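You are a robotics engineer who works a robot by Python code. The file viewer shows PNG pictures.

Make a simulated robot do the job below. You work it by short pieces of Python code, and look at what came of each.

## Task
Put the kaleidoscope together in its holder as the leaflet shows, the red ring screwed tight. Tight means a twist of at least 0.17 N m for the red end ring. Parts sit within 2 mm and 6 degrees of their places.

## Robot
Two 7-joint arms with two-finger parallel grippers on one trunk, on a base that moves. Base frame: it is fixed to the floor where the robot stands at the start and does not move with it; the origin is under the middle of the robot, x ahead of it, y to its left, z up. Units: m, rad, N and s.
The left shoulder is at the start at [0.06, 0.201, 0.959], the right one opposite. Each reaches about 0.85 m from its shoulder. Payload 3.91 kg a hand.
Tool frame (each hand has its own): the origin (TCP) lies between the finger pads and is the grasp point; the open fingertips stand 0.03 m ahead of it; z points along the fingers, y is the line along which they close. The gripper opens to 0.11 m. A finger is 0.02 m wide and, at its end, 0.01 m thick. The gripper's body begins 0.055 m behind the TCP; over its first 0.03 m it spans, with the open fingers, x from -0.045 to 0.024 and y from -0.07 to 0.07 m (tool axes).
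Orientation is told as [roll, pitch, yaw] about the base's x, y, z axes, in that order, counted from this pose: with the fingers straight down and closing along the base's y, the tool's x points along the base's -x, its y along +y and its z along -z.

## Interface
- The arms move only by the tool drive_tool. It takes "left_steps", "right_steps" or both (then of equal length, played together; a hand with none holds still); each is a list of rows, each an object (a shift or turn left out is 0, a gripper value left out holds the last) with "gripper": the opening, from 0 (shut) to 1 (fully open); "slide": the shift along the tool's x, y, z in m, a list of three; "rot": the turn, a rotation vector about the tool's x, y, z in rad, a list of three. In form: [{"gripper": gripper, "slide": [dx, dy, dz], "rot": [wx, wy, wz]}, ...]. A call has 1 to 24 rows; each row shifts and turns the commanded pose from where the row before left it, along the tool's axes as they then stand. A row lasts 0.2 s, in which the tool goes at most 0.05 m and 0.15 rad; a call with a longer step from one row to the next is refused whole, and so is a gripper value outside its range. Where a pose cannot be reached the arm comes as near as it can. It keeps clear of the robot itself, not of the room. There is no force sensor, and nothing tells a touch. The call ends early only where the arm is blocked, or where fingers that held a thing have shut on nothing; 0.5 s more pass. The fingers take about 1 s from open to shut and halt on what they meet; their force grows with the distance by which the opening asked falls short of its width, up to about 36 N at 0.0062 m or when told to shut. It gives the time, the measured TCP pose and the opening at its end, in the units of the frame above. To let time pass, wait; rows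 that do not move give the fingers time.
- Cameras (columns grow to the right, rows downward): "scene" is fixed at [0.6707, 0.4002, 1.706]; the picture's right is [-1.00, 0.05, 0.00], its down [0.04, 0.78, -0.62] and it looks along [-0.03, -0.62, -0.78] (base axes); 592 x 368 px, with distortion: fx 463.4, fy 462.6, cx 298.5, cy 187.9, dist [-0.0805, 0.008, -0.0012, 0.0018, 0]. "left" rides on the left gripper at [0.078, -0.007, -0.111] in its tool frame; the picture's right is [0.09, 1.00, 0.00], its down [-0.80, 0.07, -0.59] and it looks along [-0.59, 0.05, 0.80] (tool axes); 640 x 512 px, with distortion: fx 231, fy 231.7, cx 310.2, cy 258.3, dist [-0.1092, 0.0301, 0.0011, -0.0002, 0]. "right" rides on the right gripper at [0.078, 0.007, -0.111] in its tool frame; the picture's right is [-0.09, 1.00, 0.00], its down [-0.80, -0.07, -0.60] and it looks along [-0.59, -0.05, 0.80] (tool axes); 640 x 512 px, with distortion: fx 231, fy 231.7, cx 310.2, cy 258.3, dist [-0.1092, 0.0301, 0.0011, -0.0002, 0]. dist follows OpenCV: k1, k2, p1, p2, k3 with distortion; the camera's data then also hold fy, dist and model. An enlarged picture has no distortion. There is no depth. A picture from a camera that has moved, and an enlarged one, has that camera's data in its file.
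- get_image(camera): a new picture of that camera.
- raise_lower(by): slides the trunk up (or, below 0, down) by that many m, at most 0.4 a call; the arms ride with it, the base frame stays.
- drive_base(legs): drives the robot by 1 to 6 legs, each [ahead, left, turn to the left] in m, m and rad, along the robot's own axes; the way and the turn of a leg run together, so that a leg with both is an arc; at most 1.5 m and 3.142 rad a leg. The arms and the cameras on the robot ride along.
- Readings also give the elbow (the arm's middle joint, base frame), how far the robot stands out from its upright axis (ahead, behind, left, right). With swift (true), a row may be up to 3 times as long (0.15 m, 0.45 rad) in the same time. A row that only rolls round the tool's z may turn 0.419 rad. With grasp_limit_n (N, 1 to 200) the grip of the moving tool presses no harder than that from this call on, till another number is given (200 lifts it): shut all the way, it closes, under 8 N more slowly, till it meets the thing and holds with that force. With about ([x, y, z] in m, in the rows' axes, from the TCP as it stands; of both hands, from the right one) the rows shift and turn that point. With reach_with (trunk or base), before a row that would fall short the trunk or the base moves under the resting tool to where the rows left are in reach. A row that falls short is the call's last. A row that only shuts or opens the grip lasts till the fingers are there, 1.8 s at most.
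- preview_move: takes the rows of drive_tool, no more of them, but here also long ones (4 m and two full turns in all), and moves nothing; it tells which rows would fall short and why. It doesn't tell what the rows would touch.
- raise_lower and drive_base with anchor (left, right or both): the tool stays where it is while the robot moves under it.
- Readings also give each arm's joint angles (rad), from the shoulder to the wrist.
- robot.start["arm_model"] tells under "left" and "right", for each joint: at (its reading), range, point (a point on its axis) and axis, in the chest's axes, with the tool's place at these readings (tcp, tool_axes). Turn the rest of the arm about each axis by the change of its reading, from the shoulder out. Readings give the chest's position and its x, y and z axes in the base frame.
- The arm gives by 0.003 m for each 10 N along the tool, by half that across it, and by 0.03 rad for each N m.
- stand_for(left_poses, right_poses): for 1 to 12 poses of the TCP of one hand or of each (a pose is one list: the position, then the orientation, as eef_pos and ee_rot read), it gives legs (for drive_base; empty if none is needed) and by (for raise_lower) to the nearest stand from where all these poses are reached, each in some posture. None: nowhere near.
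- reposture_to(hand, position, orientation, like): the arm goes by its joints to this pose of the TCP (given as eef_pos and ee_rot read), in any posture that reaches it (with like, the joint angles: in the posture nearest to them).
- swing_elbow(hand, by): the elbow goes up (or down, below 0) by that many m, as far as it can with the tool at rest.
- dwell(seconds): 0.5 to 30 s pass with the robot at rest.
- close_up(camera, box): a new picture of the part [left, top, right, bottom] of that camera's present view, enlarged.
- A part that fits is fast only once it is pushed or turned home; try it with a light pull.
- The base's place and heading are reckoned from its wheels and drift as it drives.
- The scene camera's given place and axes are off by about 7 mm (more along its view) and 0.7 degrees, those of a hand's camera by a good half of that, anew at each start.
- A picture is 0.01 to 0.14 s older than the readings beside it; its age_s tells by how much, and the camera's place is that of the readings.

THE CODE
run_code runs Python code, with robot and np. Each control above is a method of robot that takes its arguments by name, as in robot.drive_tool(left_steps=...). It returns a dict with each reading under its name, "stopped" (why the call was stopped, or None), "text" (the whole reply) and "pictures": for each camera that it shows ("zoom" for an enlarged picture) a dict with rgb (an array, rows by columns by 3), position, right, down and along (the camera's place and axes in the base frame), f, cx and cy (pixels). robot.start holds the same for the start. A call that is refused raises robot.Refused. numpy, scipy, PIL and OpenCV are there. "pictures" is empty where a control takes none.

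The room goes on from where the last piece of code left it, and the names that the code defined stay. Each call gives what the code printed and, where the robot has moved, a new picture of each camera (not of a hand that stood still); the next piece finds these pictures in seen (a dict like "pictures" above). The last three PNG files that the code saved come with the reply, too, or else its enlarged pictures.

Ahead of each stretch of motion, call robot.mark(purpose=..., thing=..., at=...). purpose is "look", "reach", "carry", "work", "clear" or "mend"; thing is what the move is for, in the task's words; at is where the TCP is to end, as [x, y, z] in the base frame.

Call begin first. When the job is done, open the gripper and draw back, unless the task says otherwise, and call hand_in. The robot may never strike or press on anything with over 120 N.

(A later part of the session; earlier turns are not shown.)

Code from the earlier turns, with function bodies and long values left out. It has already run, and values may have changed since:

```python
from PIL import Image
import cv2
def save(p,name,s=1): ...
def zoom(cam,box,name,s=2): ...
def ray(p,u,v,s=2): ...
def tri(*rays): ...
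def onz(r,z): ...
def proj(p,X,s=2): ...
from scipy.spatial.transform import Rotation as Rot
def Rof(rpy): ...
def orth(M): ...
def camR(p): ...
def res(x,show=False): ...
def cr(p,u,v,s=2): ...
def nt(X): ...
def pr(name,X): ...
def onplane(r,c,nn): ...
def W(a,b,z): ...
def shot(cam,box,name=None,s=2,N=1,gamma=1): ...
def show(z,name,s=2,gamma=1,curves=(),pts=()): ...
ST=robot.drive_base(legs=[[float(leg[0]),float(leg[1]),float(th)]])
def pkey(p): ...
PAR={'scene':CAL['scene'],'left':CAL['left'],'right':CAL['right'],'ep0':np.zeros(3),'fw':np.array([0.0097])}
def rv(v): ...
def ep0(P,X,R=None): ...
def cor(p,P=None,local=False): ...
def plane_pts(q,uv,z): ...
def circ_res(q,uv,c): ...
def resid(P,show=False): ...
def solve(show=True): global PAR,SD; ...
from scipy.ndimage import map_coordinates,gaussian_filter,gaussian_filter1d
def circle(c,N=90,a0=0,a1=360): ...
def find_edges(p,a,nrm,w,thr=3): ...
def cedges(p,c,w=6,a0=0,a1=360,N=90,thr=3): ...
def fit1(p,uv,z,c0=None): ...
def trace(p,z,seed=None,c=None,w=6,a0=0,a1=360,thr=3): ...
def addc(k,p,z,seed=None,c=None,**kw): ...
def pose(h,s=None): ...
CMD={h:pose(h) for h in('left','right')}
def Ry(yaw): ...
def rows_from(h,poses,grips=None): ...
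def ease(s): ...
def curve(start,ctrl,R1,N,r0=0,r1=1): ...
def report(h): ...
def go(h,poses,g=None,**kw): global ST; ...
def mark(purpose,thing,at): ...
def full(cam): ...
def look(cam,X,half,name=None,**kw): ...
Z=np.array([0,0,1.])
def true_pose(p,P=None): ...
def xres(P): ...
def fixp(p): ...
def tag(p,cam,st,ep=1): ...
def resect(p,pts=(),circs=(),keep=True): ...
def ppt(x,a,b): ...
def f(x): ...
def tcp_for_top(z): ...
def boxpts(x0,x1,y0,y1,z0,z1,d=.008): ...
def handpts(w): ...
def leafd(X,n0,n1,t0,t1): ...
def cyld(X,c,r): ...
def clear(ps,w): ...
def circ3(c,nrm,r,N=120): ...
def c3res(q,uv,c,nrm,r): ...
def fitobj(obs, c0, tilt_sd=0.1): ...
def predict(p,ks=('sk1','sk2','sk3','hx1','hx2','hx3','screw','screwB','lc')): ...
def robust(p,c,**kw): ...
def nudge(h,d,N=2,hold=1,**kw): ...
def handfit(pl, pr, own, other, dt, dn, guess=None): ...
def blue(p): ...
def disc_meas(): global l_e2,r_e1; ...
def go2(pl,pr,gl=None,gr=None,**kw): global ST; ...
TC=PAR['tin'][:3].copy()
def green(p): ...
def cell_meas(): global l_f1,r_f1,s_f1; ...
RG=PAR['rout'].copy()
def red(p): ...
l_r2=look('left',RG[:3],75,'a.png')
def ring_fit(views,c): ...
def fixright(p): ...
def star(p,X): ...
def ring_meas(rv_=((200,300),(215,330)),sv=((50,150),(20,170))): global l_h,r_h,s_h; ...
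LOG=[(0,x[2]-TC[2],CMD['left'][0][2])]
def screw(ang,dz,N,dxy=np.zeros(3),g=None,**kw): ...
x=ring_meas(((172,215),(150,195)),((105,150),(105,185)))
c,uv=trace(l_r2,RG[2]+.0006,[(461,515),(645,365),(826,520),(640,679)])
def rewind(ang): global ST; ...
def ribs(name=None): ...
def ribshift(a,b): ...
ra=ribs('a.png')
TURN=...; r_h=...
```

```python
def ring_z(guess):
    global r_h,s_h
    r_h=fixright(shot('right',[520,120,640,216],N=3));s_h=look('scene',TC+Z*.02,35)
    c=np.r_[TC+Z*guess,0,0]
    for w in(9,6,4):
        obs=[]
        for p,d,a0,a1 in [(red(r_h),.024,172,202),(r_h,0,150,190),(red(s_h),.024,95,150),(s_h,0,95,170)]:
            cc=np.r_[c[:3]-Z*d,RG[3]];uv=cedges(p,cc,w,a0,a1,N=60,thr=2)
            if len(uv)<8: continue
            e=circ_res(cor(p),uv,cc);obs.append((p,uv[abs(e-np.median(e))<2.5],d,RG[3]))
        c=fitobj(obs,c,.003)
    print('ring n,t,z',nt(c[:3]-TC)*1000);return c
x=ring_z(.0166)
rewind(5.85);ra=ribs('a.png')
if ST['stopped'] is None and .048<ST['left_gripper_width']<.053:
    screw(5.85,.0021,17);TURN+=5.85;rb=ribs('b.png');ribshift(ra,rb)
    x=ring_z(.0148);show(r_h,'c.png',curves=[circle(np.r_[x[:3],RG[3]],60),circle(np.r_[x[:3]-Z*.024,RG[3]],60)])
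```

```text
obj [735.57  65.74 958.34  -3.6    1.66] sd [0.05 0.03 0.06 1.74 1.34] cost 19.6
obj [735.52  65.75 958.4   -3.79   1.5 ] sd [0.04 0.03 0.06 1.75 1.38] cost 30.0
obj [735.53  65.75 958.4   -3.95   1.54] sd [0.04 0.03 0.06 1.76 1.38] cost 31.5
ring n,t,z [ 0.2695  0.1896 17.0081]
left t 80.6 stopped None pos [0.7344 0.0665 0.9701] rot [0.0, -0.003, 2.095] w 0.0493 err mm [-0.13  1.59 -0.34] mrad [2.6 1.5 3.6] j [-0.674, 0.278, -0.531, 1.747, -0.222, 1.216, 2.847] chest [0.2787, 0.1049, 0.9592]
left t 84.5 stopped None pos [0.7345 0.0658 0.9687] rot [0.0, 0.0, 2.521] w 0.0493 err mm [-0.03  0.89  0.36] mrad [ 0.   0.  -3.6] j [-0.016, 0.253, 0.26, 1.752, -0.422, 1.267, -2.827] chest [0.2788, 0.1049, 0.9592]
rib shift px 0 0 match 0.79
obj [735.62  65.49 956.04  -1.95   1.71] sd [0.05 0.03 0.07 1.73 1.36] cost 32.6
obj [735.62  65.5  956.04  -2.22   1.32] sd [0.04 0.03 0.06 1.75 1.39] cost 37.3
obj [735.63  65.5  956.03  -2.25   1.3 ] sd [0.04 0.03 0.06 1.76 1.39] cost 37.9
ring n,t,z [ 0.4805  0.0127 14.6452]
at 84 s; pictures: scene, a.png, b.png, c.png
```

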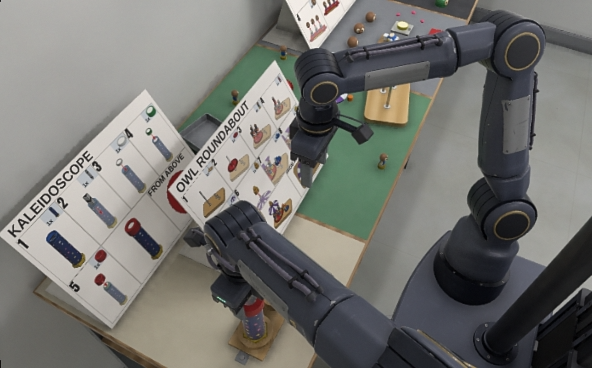

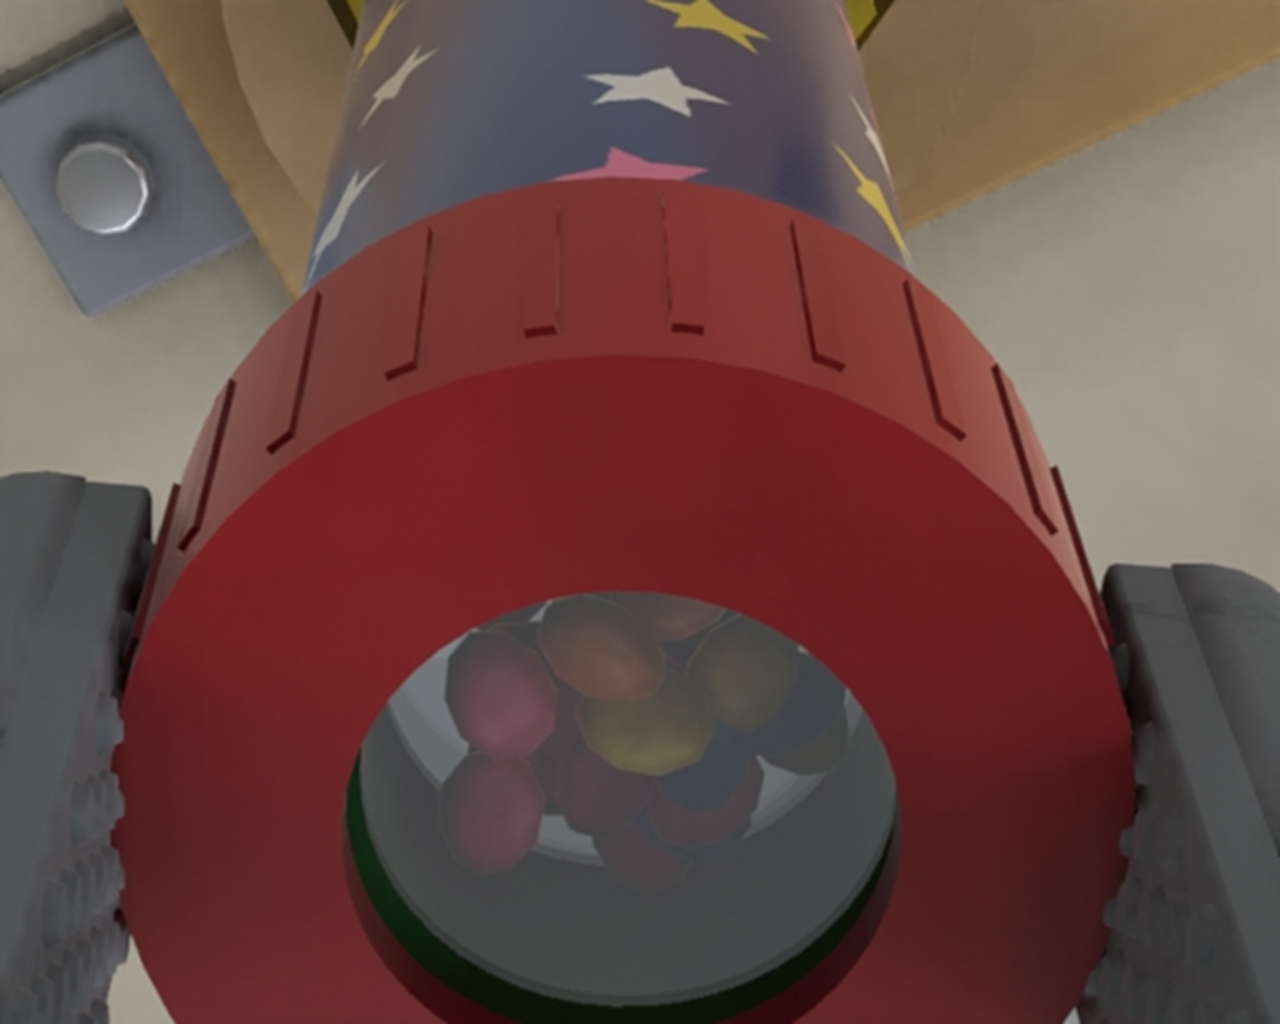

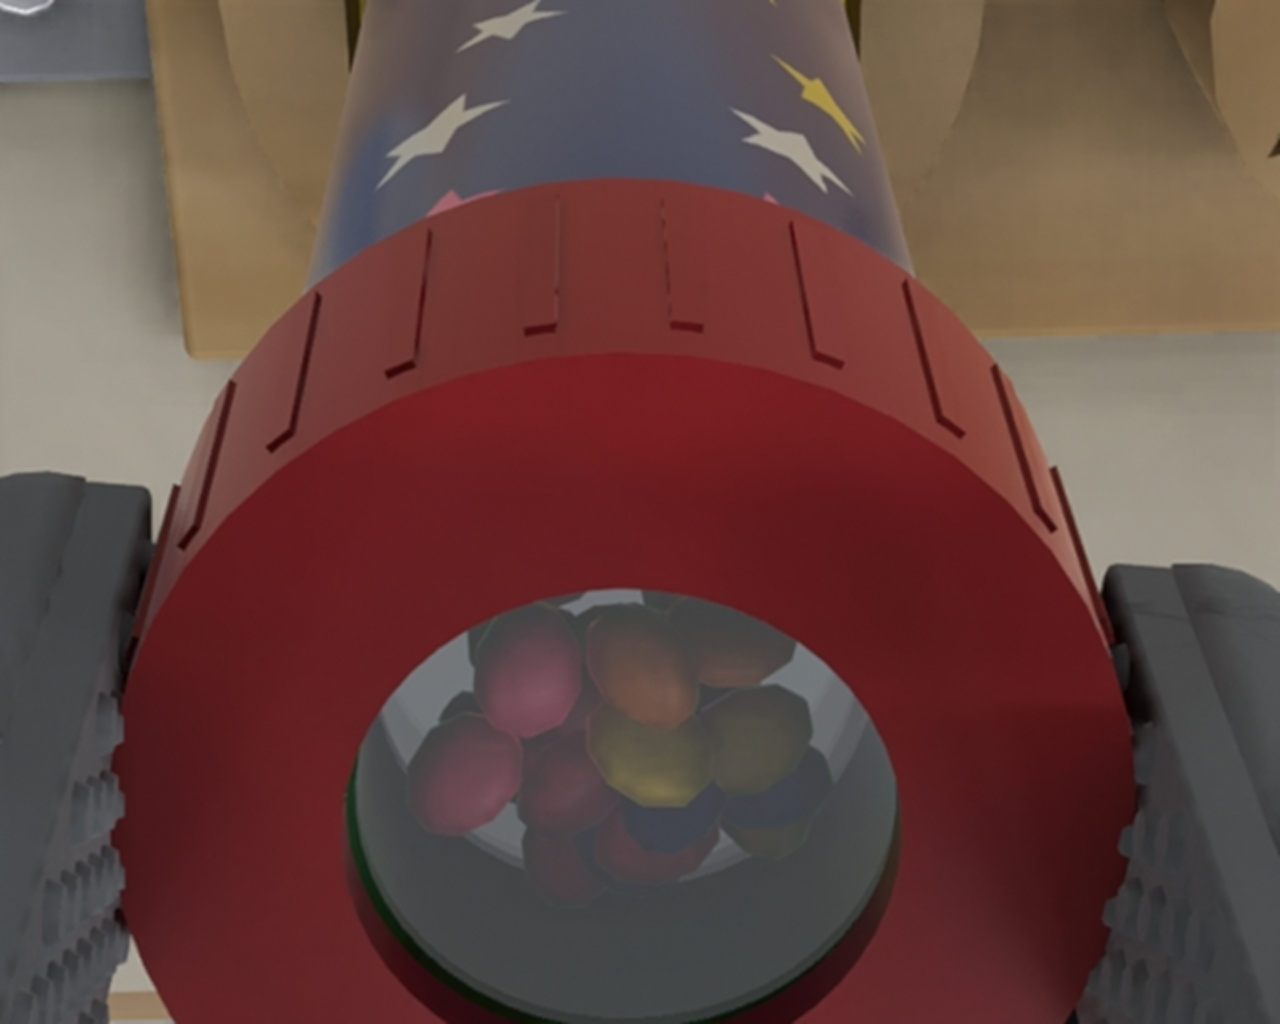

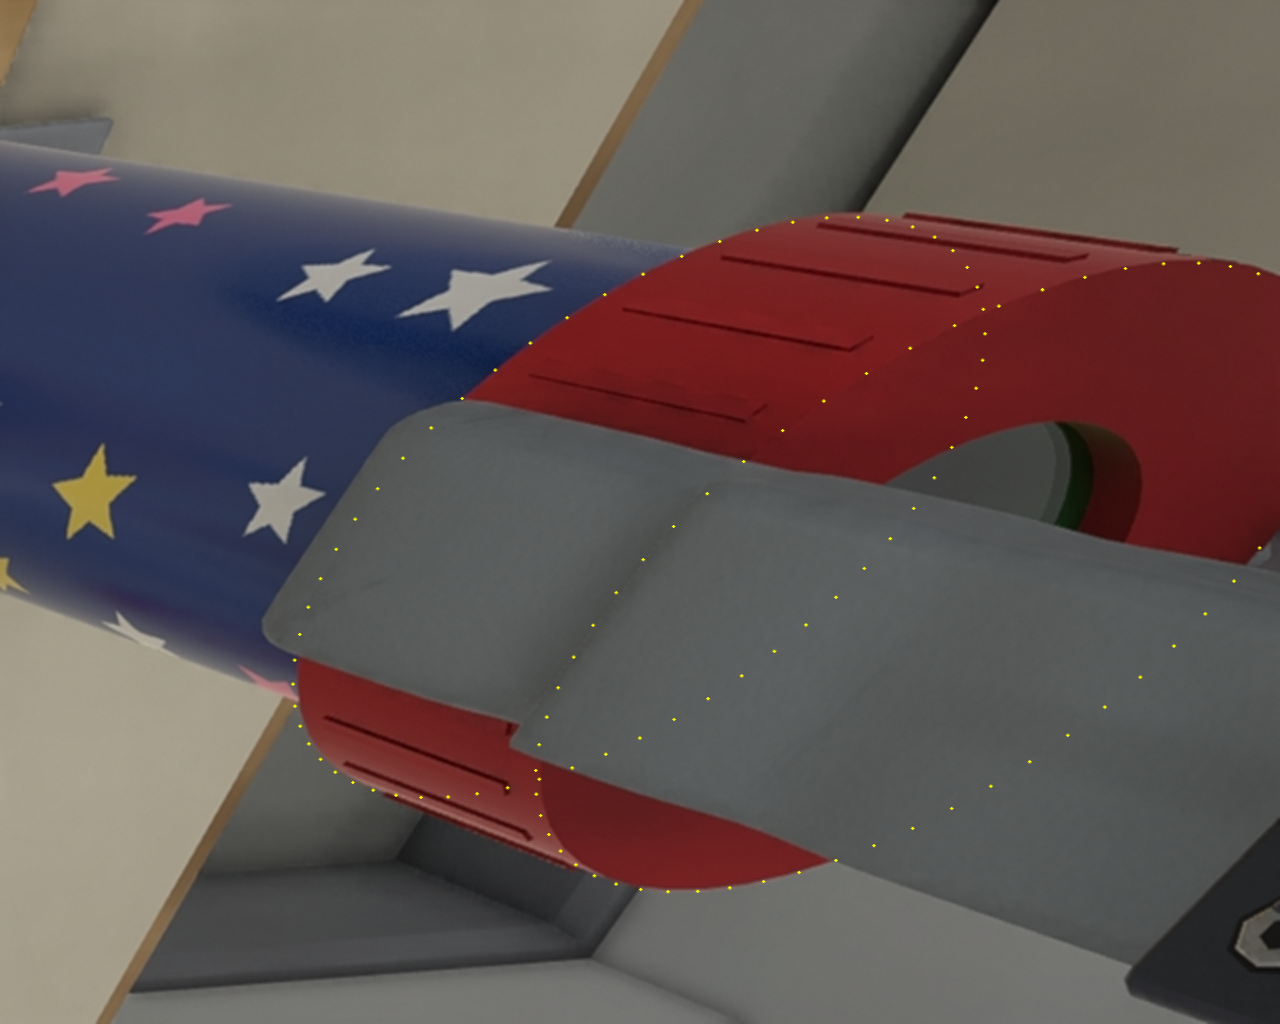

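```python
def ribshift(a,b):
    A=a['img'][:,:,0].astype('float32');B=b['img'][:,:,0].astype('float32')
    hp=lambda I:I-gaussian_filter1d(I,6,axis=1)
    A=hp(A);B=hp(B);tp=A[120:195,185:435];r=cv2.matchTemplate(B[110:205,145:475],tp,cv2.TM_CCOEFF_NORMED);_,m,_,loc=cv2.minMaxLoc(r)
    print('rib shift px',loc[0]-40,loc[1]-10,'match',round(m,2));return loc[0]-40,m
def yawerr(): return Rot.from_matrix(pose('left')[1]@CMD['left'][1].T).as_rotvec()[2]
rewind(5.85);ra=ribs('a.png');done=0
for ang,N in[(2.2,8),(1.5,6),(1.0,5),(.55,4),(.55,4)]:
    screw(ang,ang/6.283*.002,N);TURN+=ang;done+=ang;rb=ribs('b.png');sh,m=ribshift(ra,rb)
    if abs(sh)>2 or m<.45 or yawerr()>.004 or ST['stopped']: break
print(done,TURN/6.283)
r_h=fixright(shot('right',[520,120,640,216],'c.png',N=3))
```

```text
left t 90.0 stopped None pos [0.7358 0.0666 0.9678] rot [0.0, -0.001, 2.09] w 0.0508 err mm [ 1.27  1.69 -0.54] mrad [ 0.9  0.5 -1.4] j [-0.67, 0.279, -0.529, 1.749, -0.222, 1.213, 2.843] chest [0.2787, 0.1049, 0.9587]
left t 92.0 stopped None pos [0.7347 0.0667 0.9687] rot [-0.002, -0.002, -0.1] w 0.0506 err mm [0.17 1.79 1.06] mrad [-2.2 -1.8  8.6] j [-0.41, 0.25, -0.211, 1.752, -0.311, 1.229, 0.731] chest [0.2786, 0.1049, 0.9588]
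rib shift px 13 -3 match 0.58
2.2 3.0432590047421444
at 92 s; pictures: scene, left, a.png, b.png, c.png
```

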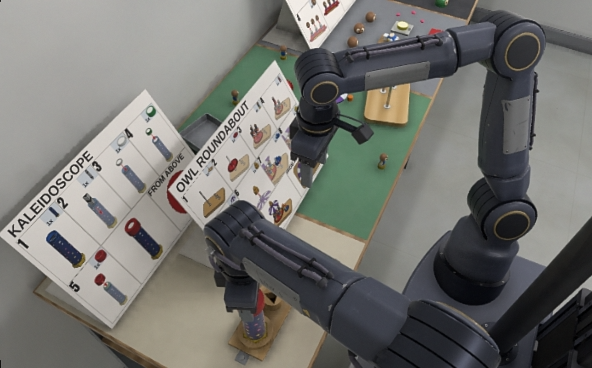

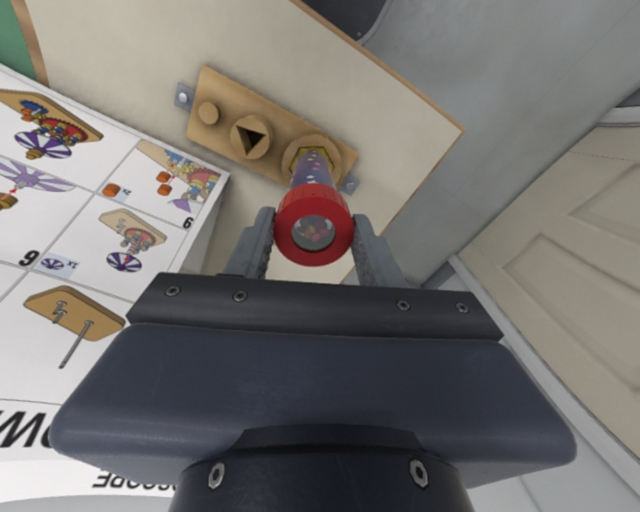

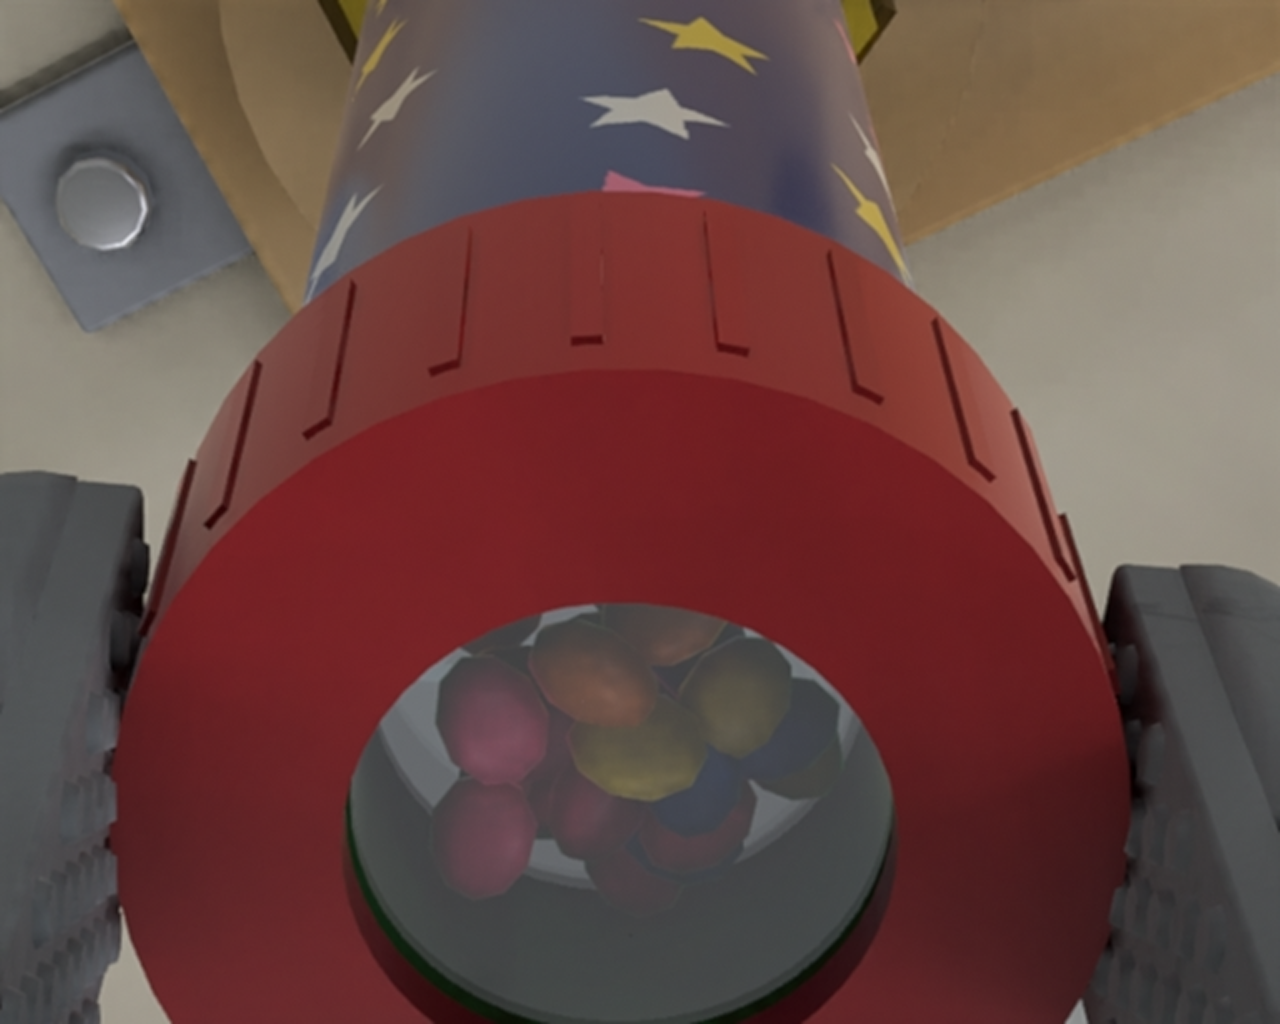

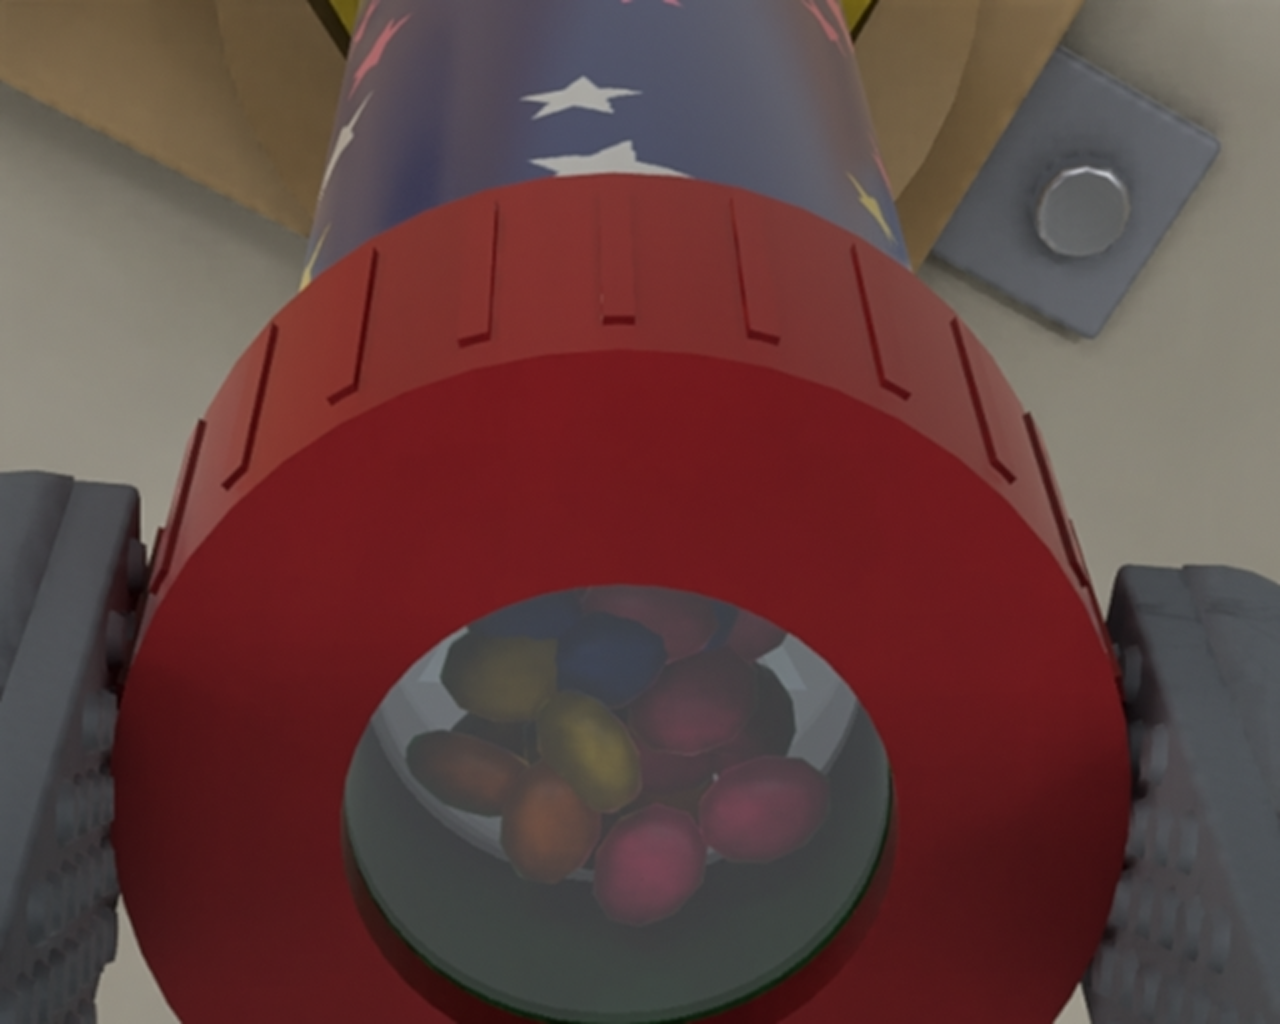

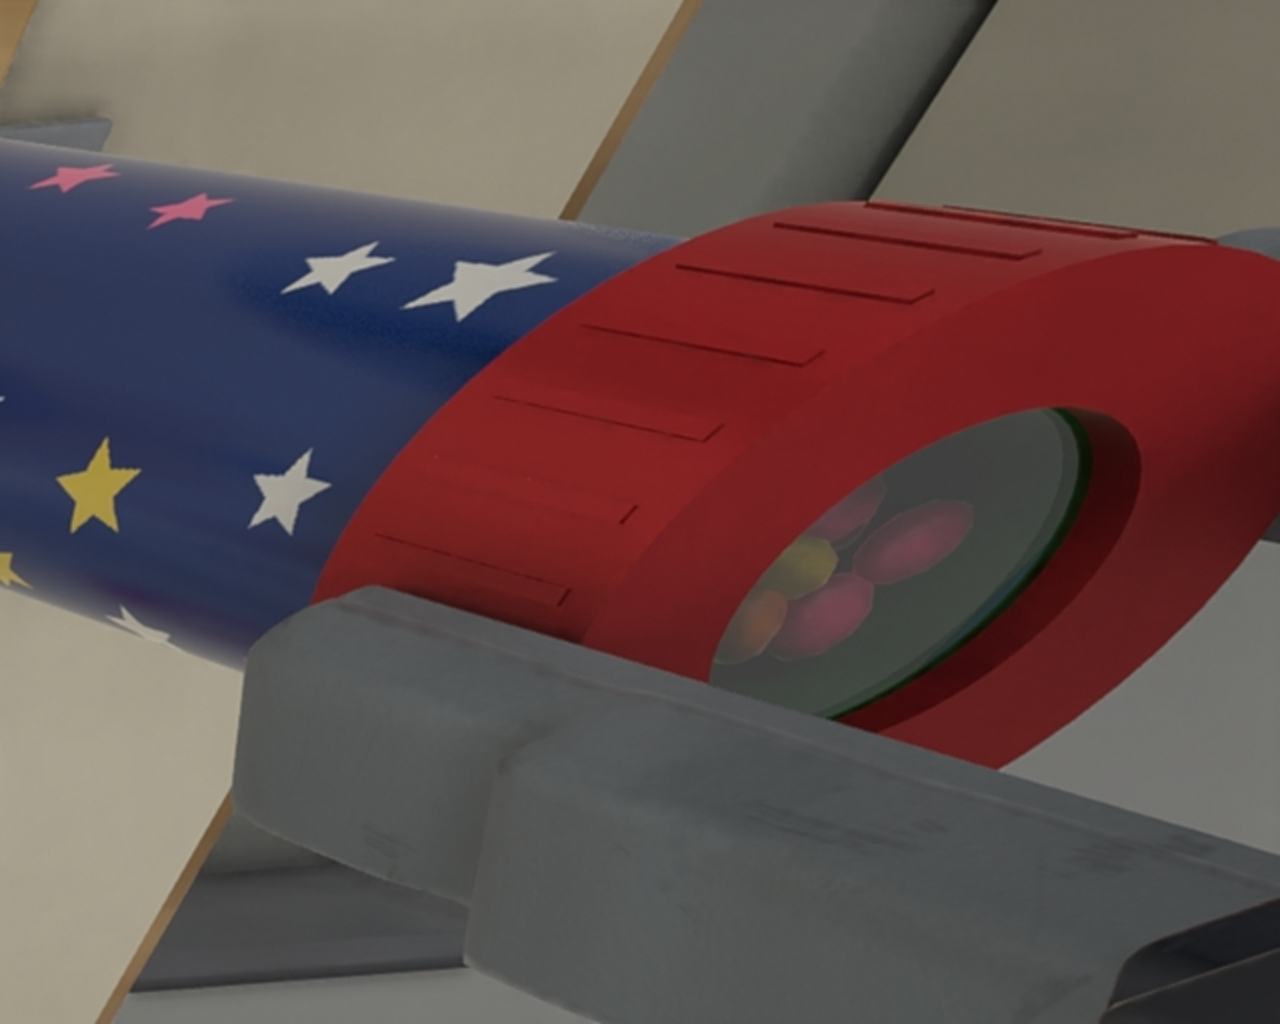

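```python
r_before=r_h;ra=rb
screw(.17,0,4);rb=ribs('a.png');ribshift(ra,rb);print('lag',yawerr())
r_h=fixright(shot('right',[520,120,640,216],'b.png',N=3))
l_load=shot('left',[60,20,560,270],N=4)
A=r_before['img'];B=r_h['img'];Image.fromarray(np.stack([A[:,:,0],B[:,:,0],B[:,:,0]],-1).astype('uint8')).resize((1280,1024)).save('c.png')
```

```text
left t 93.1 stopped None pos [0.734  0.0665 0.9692] rot [-0.001, 0.0, -0.272] w 0.0502 err mm [-0.53  1.59  1.56] mrad [-1.   0.3  6.6] j [-0.393, 0.251, -0.188, 1.751, -0.314, 1.234, 0.567] chest [0.2787, 0.105, 0.9587]
rib shift px 19 5 match 0.28
lag 0.006582302685162857
at 93 s; pictures: scene, left, a.png, b.png, c.png
```

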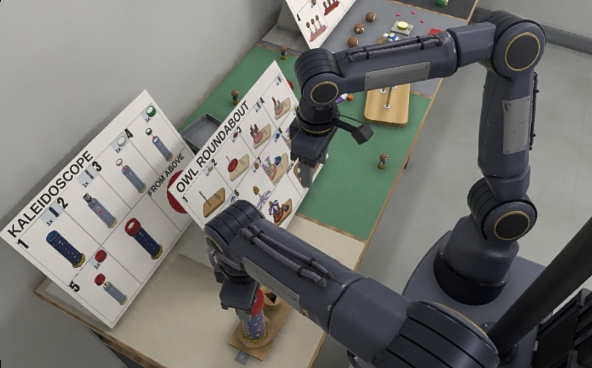

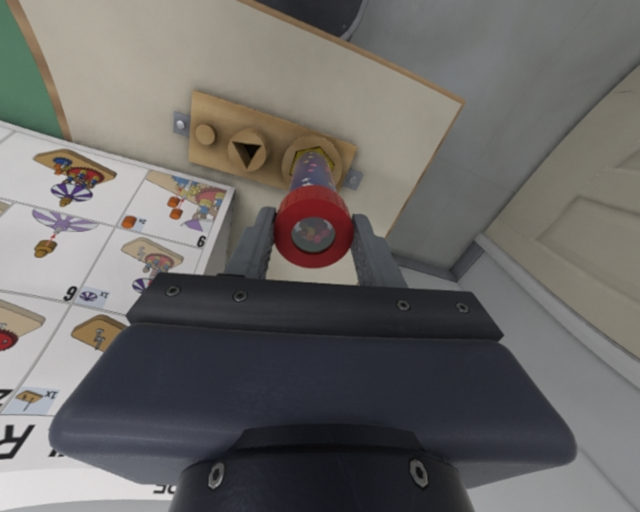

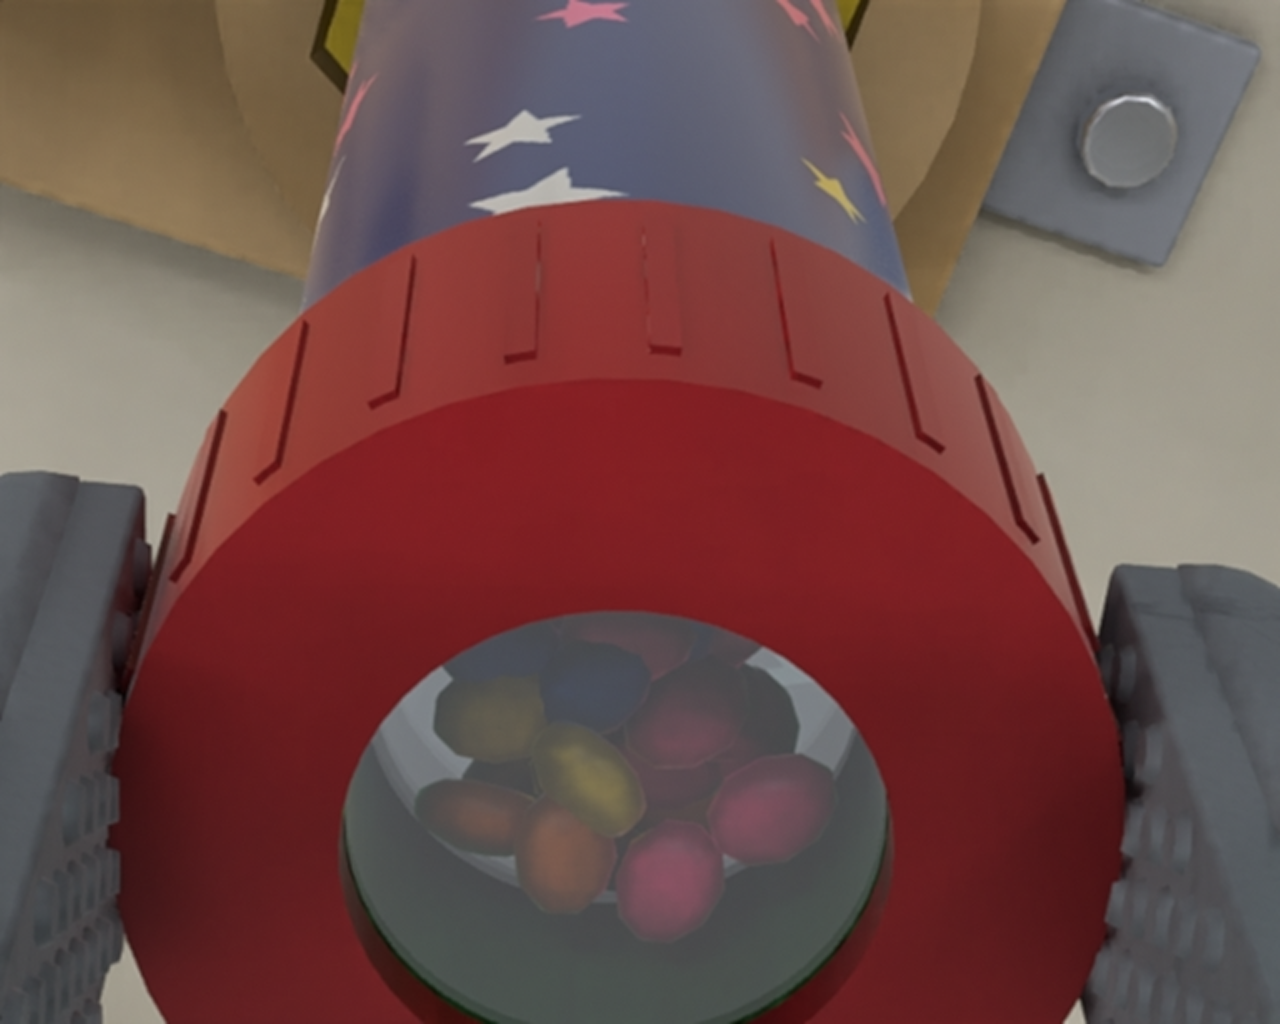

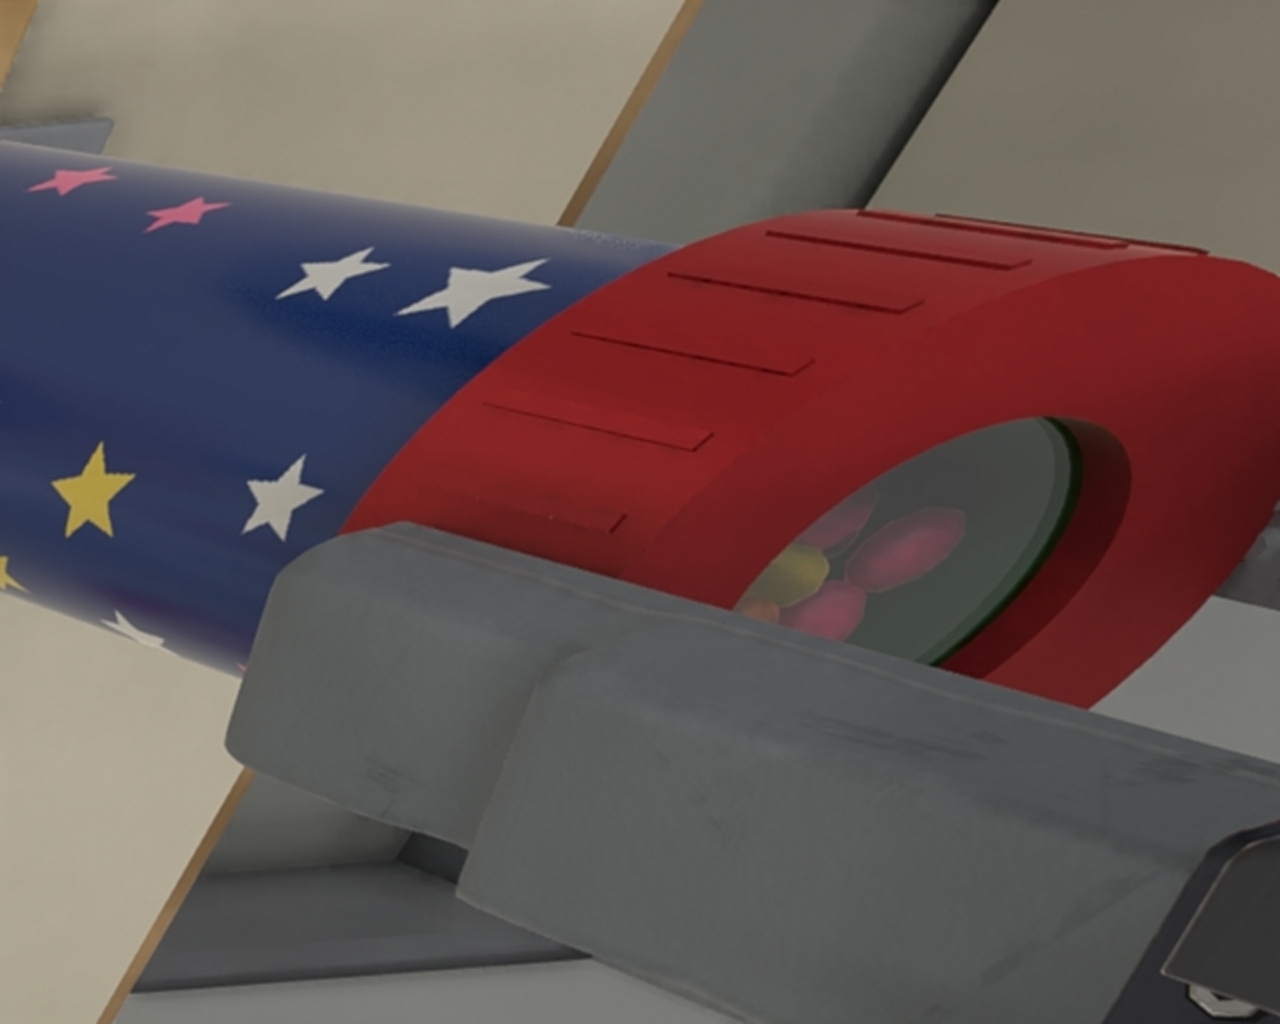

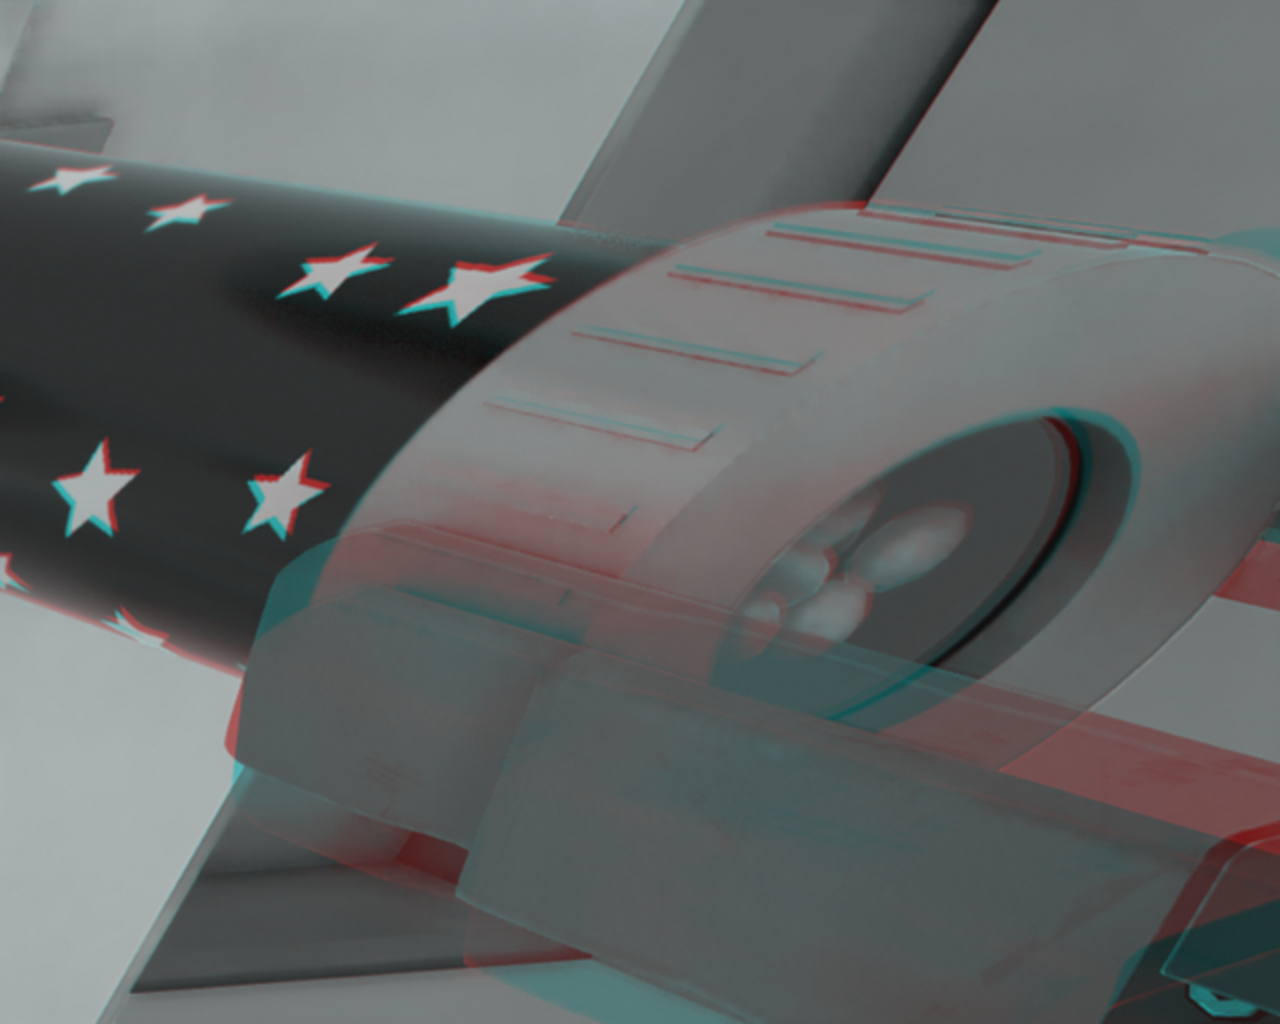

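```python
r_before=r_h
T0,R0=CMD['left']
ps=[(T0,R0)]+[(T0,R0@rv([0,0,.11*i/3])) for i in(1,2,3)]
go('left',ps,[0.0,None,None,None],grasp_limit_n=14);lag1=yawerr();print('lag',lag1)
l_load=shot('left',[60,20,560,270],N=4);r_load=shot('right',[520,120,640,216],'a.png',N=3)
mark('clear','red ring',T0)
go('left',[CMD['left']],0.7);print('lag',yawerr())
l_free=shot('left',[60,20,560,270],N=4);r_h=fixright(shot('right',[520,120,640,216],'b.png',N=3))
g1_=cv2.cvtColor(l_load['img'].astype('uint8'),cv2.COLOR_RGB2GRAY);g2_=cv2.cvtColor(l_free['img'].astype('uint8'),cv2.COLOR_RGB2GRAY)
ks=['sk1','sk2','sk3','screw','screwB','lc','tab1','tab2','hx2','mat2'];P0=proj(cor(l_load),np.array([PAR[k] for k in ks]),1).astype('float32')
P1,ok,_=cv2.calcOpticalFlowPyrLK(g1_,g2_,P0,None,winSize=(15,15),maxLevel=1)
Xa=np.array([onz(cr(l_load,*p,1),PAR[k][2])[:2] for p,k in zip(P0,ks)]);Xb=np.array([onz(cr(l_load,*p,1),PAR[k][2])[:2] for p,k in zip(P1,ks)])
a_=Xa-Xa.mean(0);b_=Xb-Xb.mean(0);sb=np.arctan2((a_[:,0]*b_[:,1]-a_[:,1]*b_[:,0]).sum(),(a_*b_).sum());print('spring-back by camera',sb,'=> N m',sb/.03,((Xb-Xa)*1000).round(2))
show(l_free,'c.png')
```

```text
left t 94.2 stopped None pos [0.734  0.0667 0.9693] rot [-0.001, -0.002, -0.375] w 0.0502 err mm [-0.53  1.79  1.66] mrad [-1.7 -1.5 13.6] j [-0.38, 0.248, -0.175, 1.752, -0.319, 1.232, 0.468] chest [0.2786, 0.1049, 0.9588]
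lag 0.013581297574362248
left t 95.2 stopped None pos [0.734  0.0666 0.9696] rot [-0.001, -0.001, -0.385] w 0.077 err mm [-0.53  1.69  1.96] mrad [-1.3 -0.5  3.6] j [-0.38, 0.25, -0.173, 1.751, -0.319, 1.234, 0.457] chest [0.2787, 0.105, 0.9587]
lag 0.0035818026366381994
spring-back by camera 0.013781463679019716 => N m 0.45938212263399053 [[ 0.89 -0.43]
 [ 1.31 -0.45]
 [ 1.01  0.05]
 [ 2.26 -0.86]
 [-0.42 -0.09]
 [ 1.48  0.27]
 [ 4.12 -0.8 ]
 [ 2.68  0.67]
 [-0.25 -0.12]
 [-1.87 -0.32]]
at 95 s; pictures: scene, left, a.png, b.png, c.png
```

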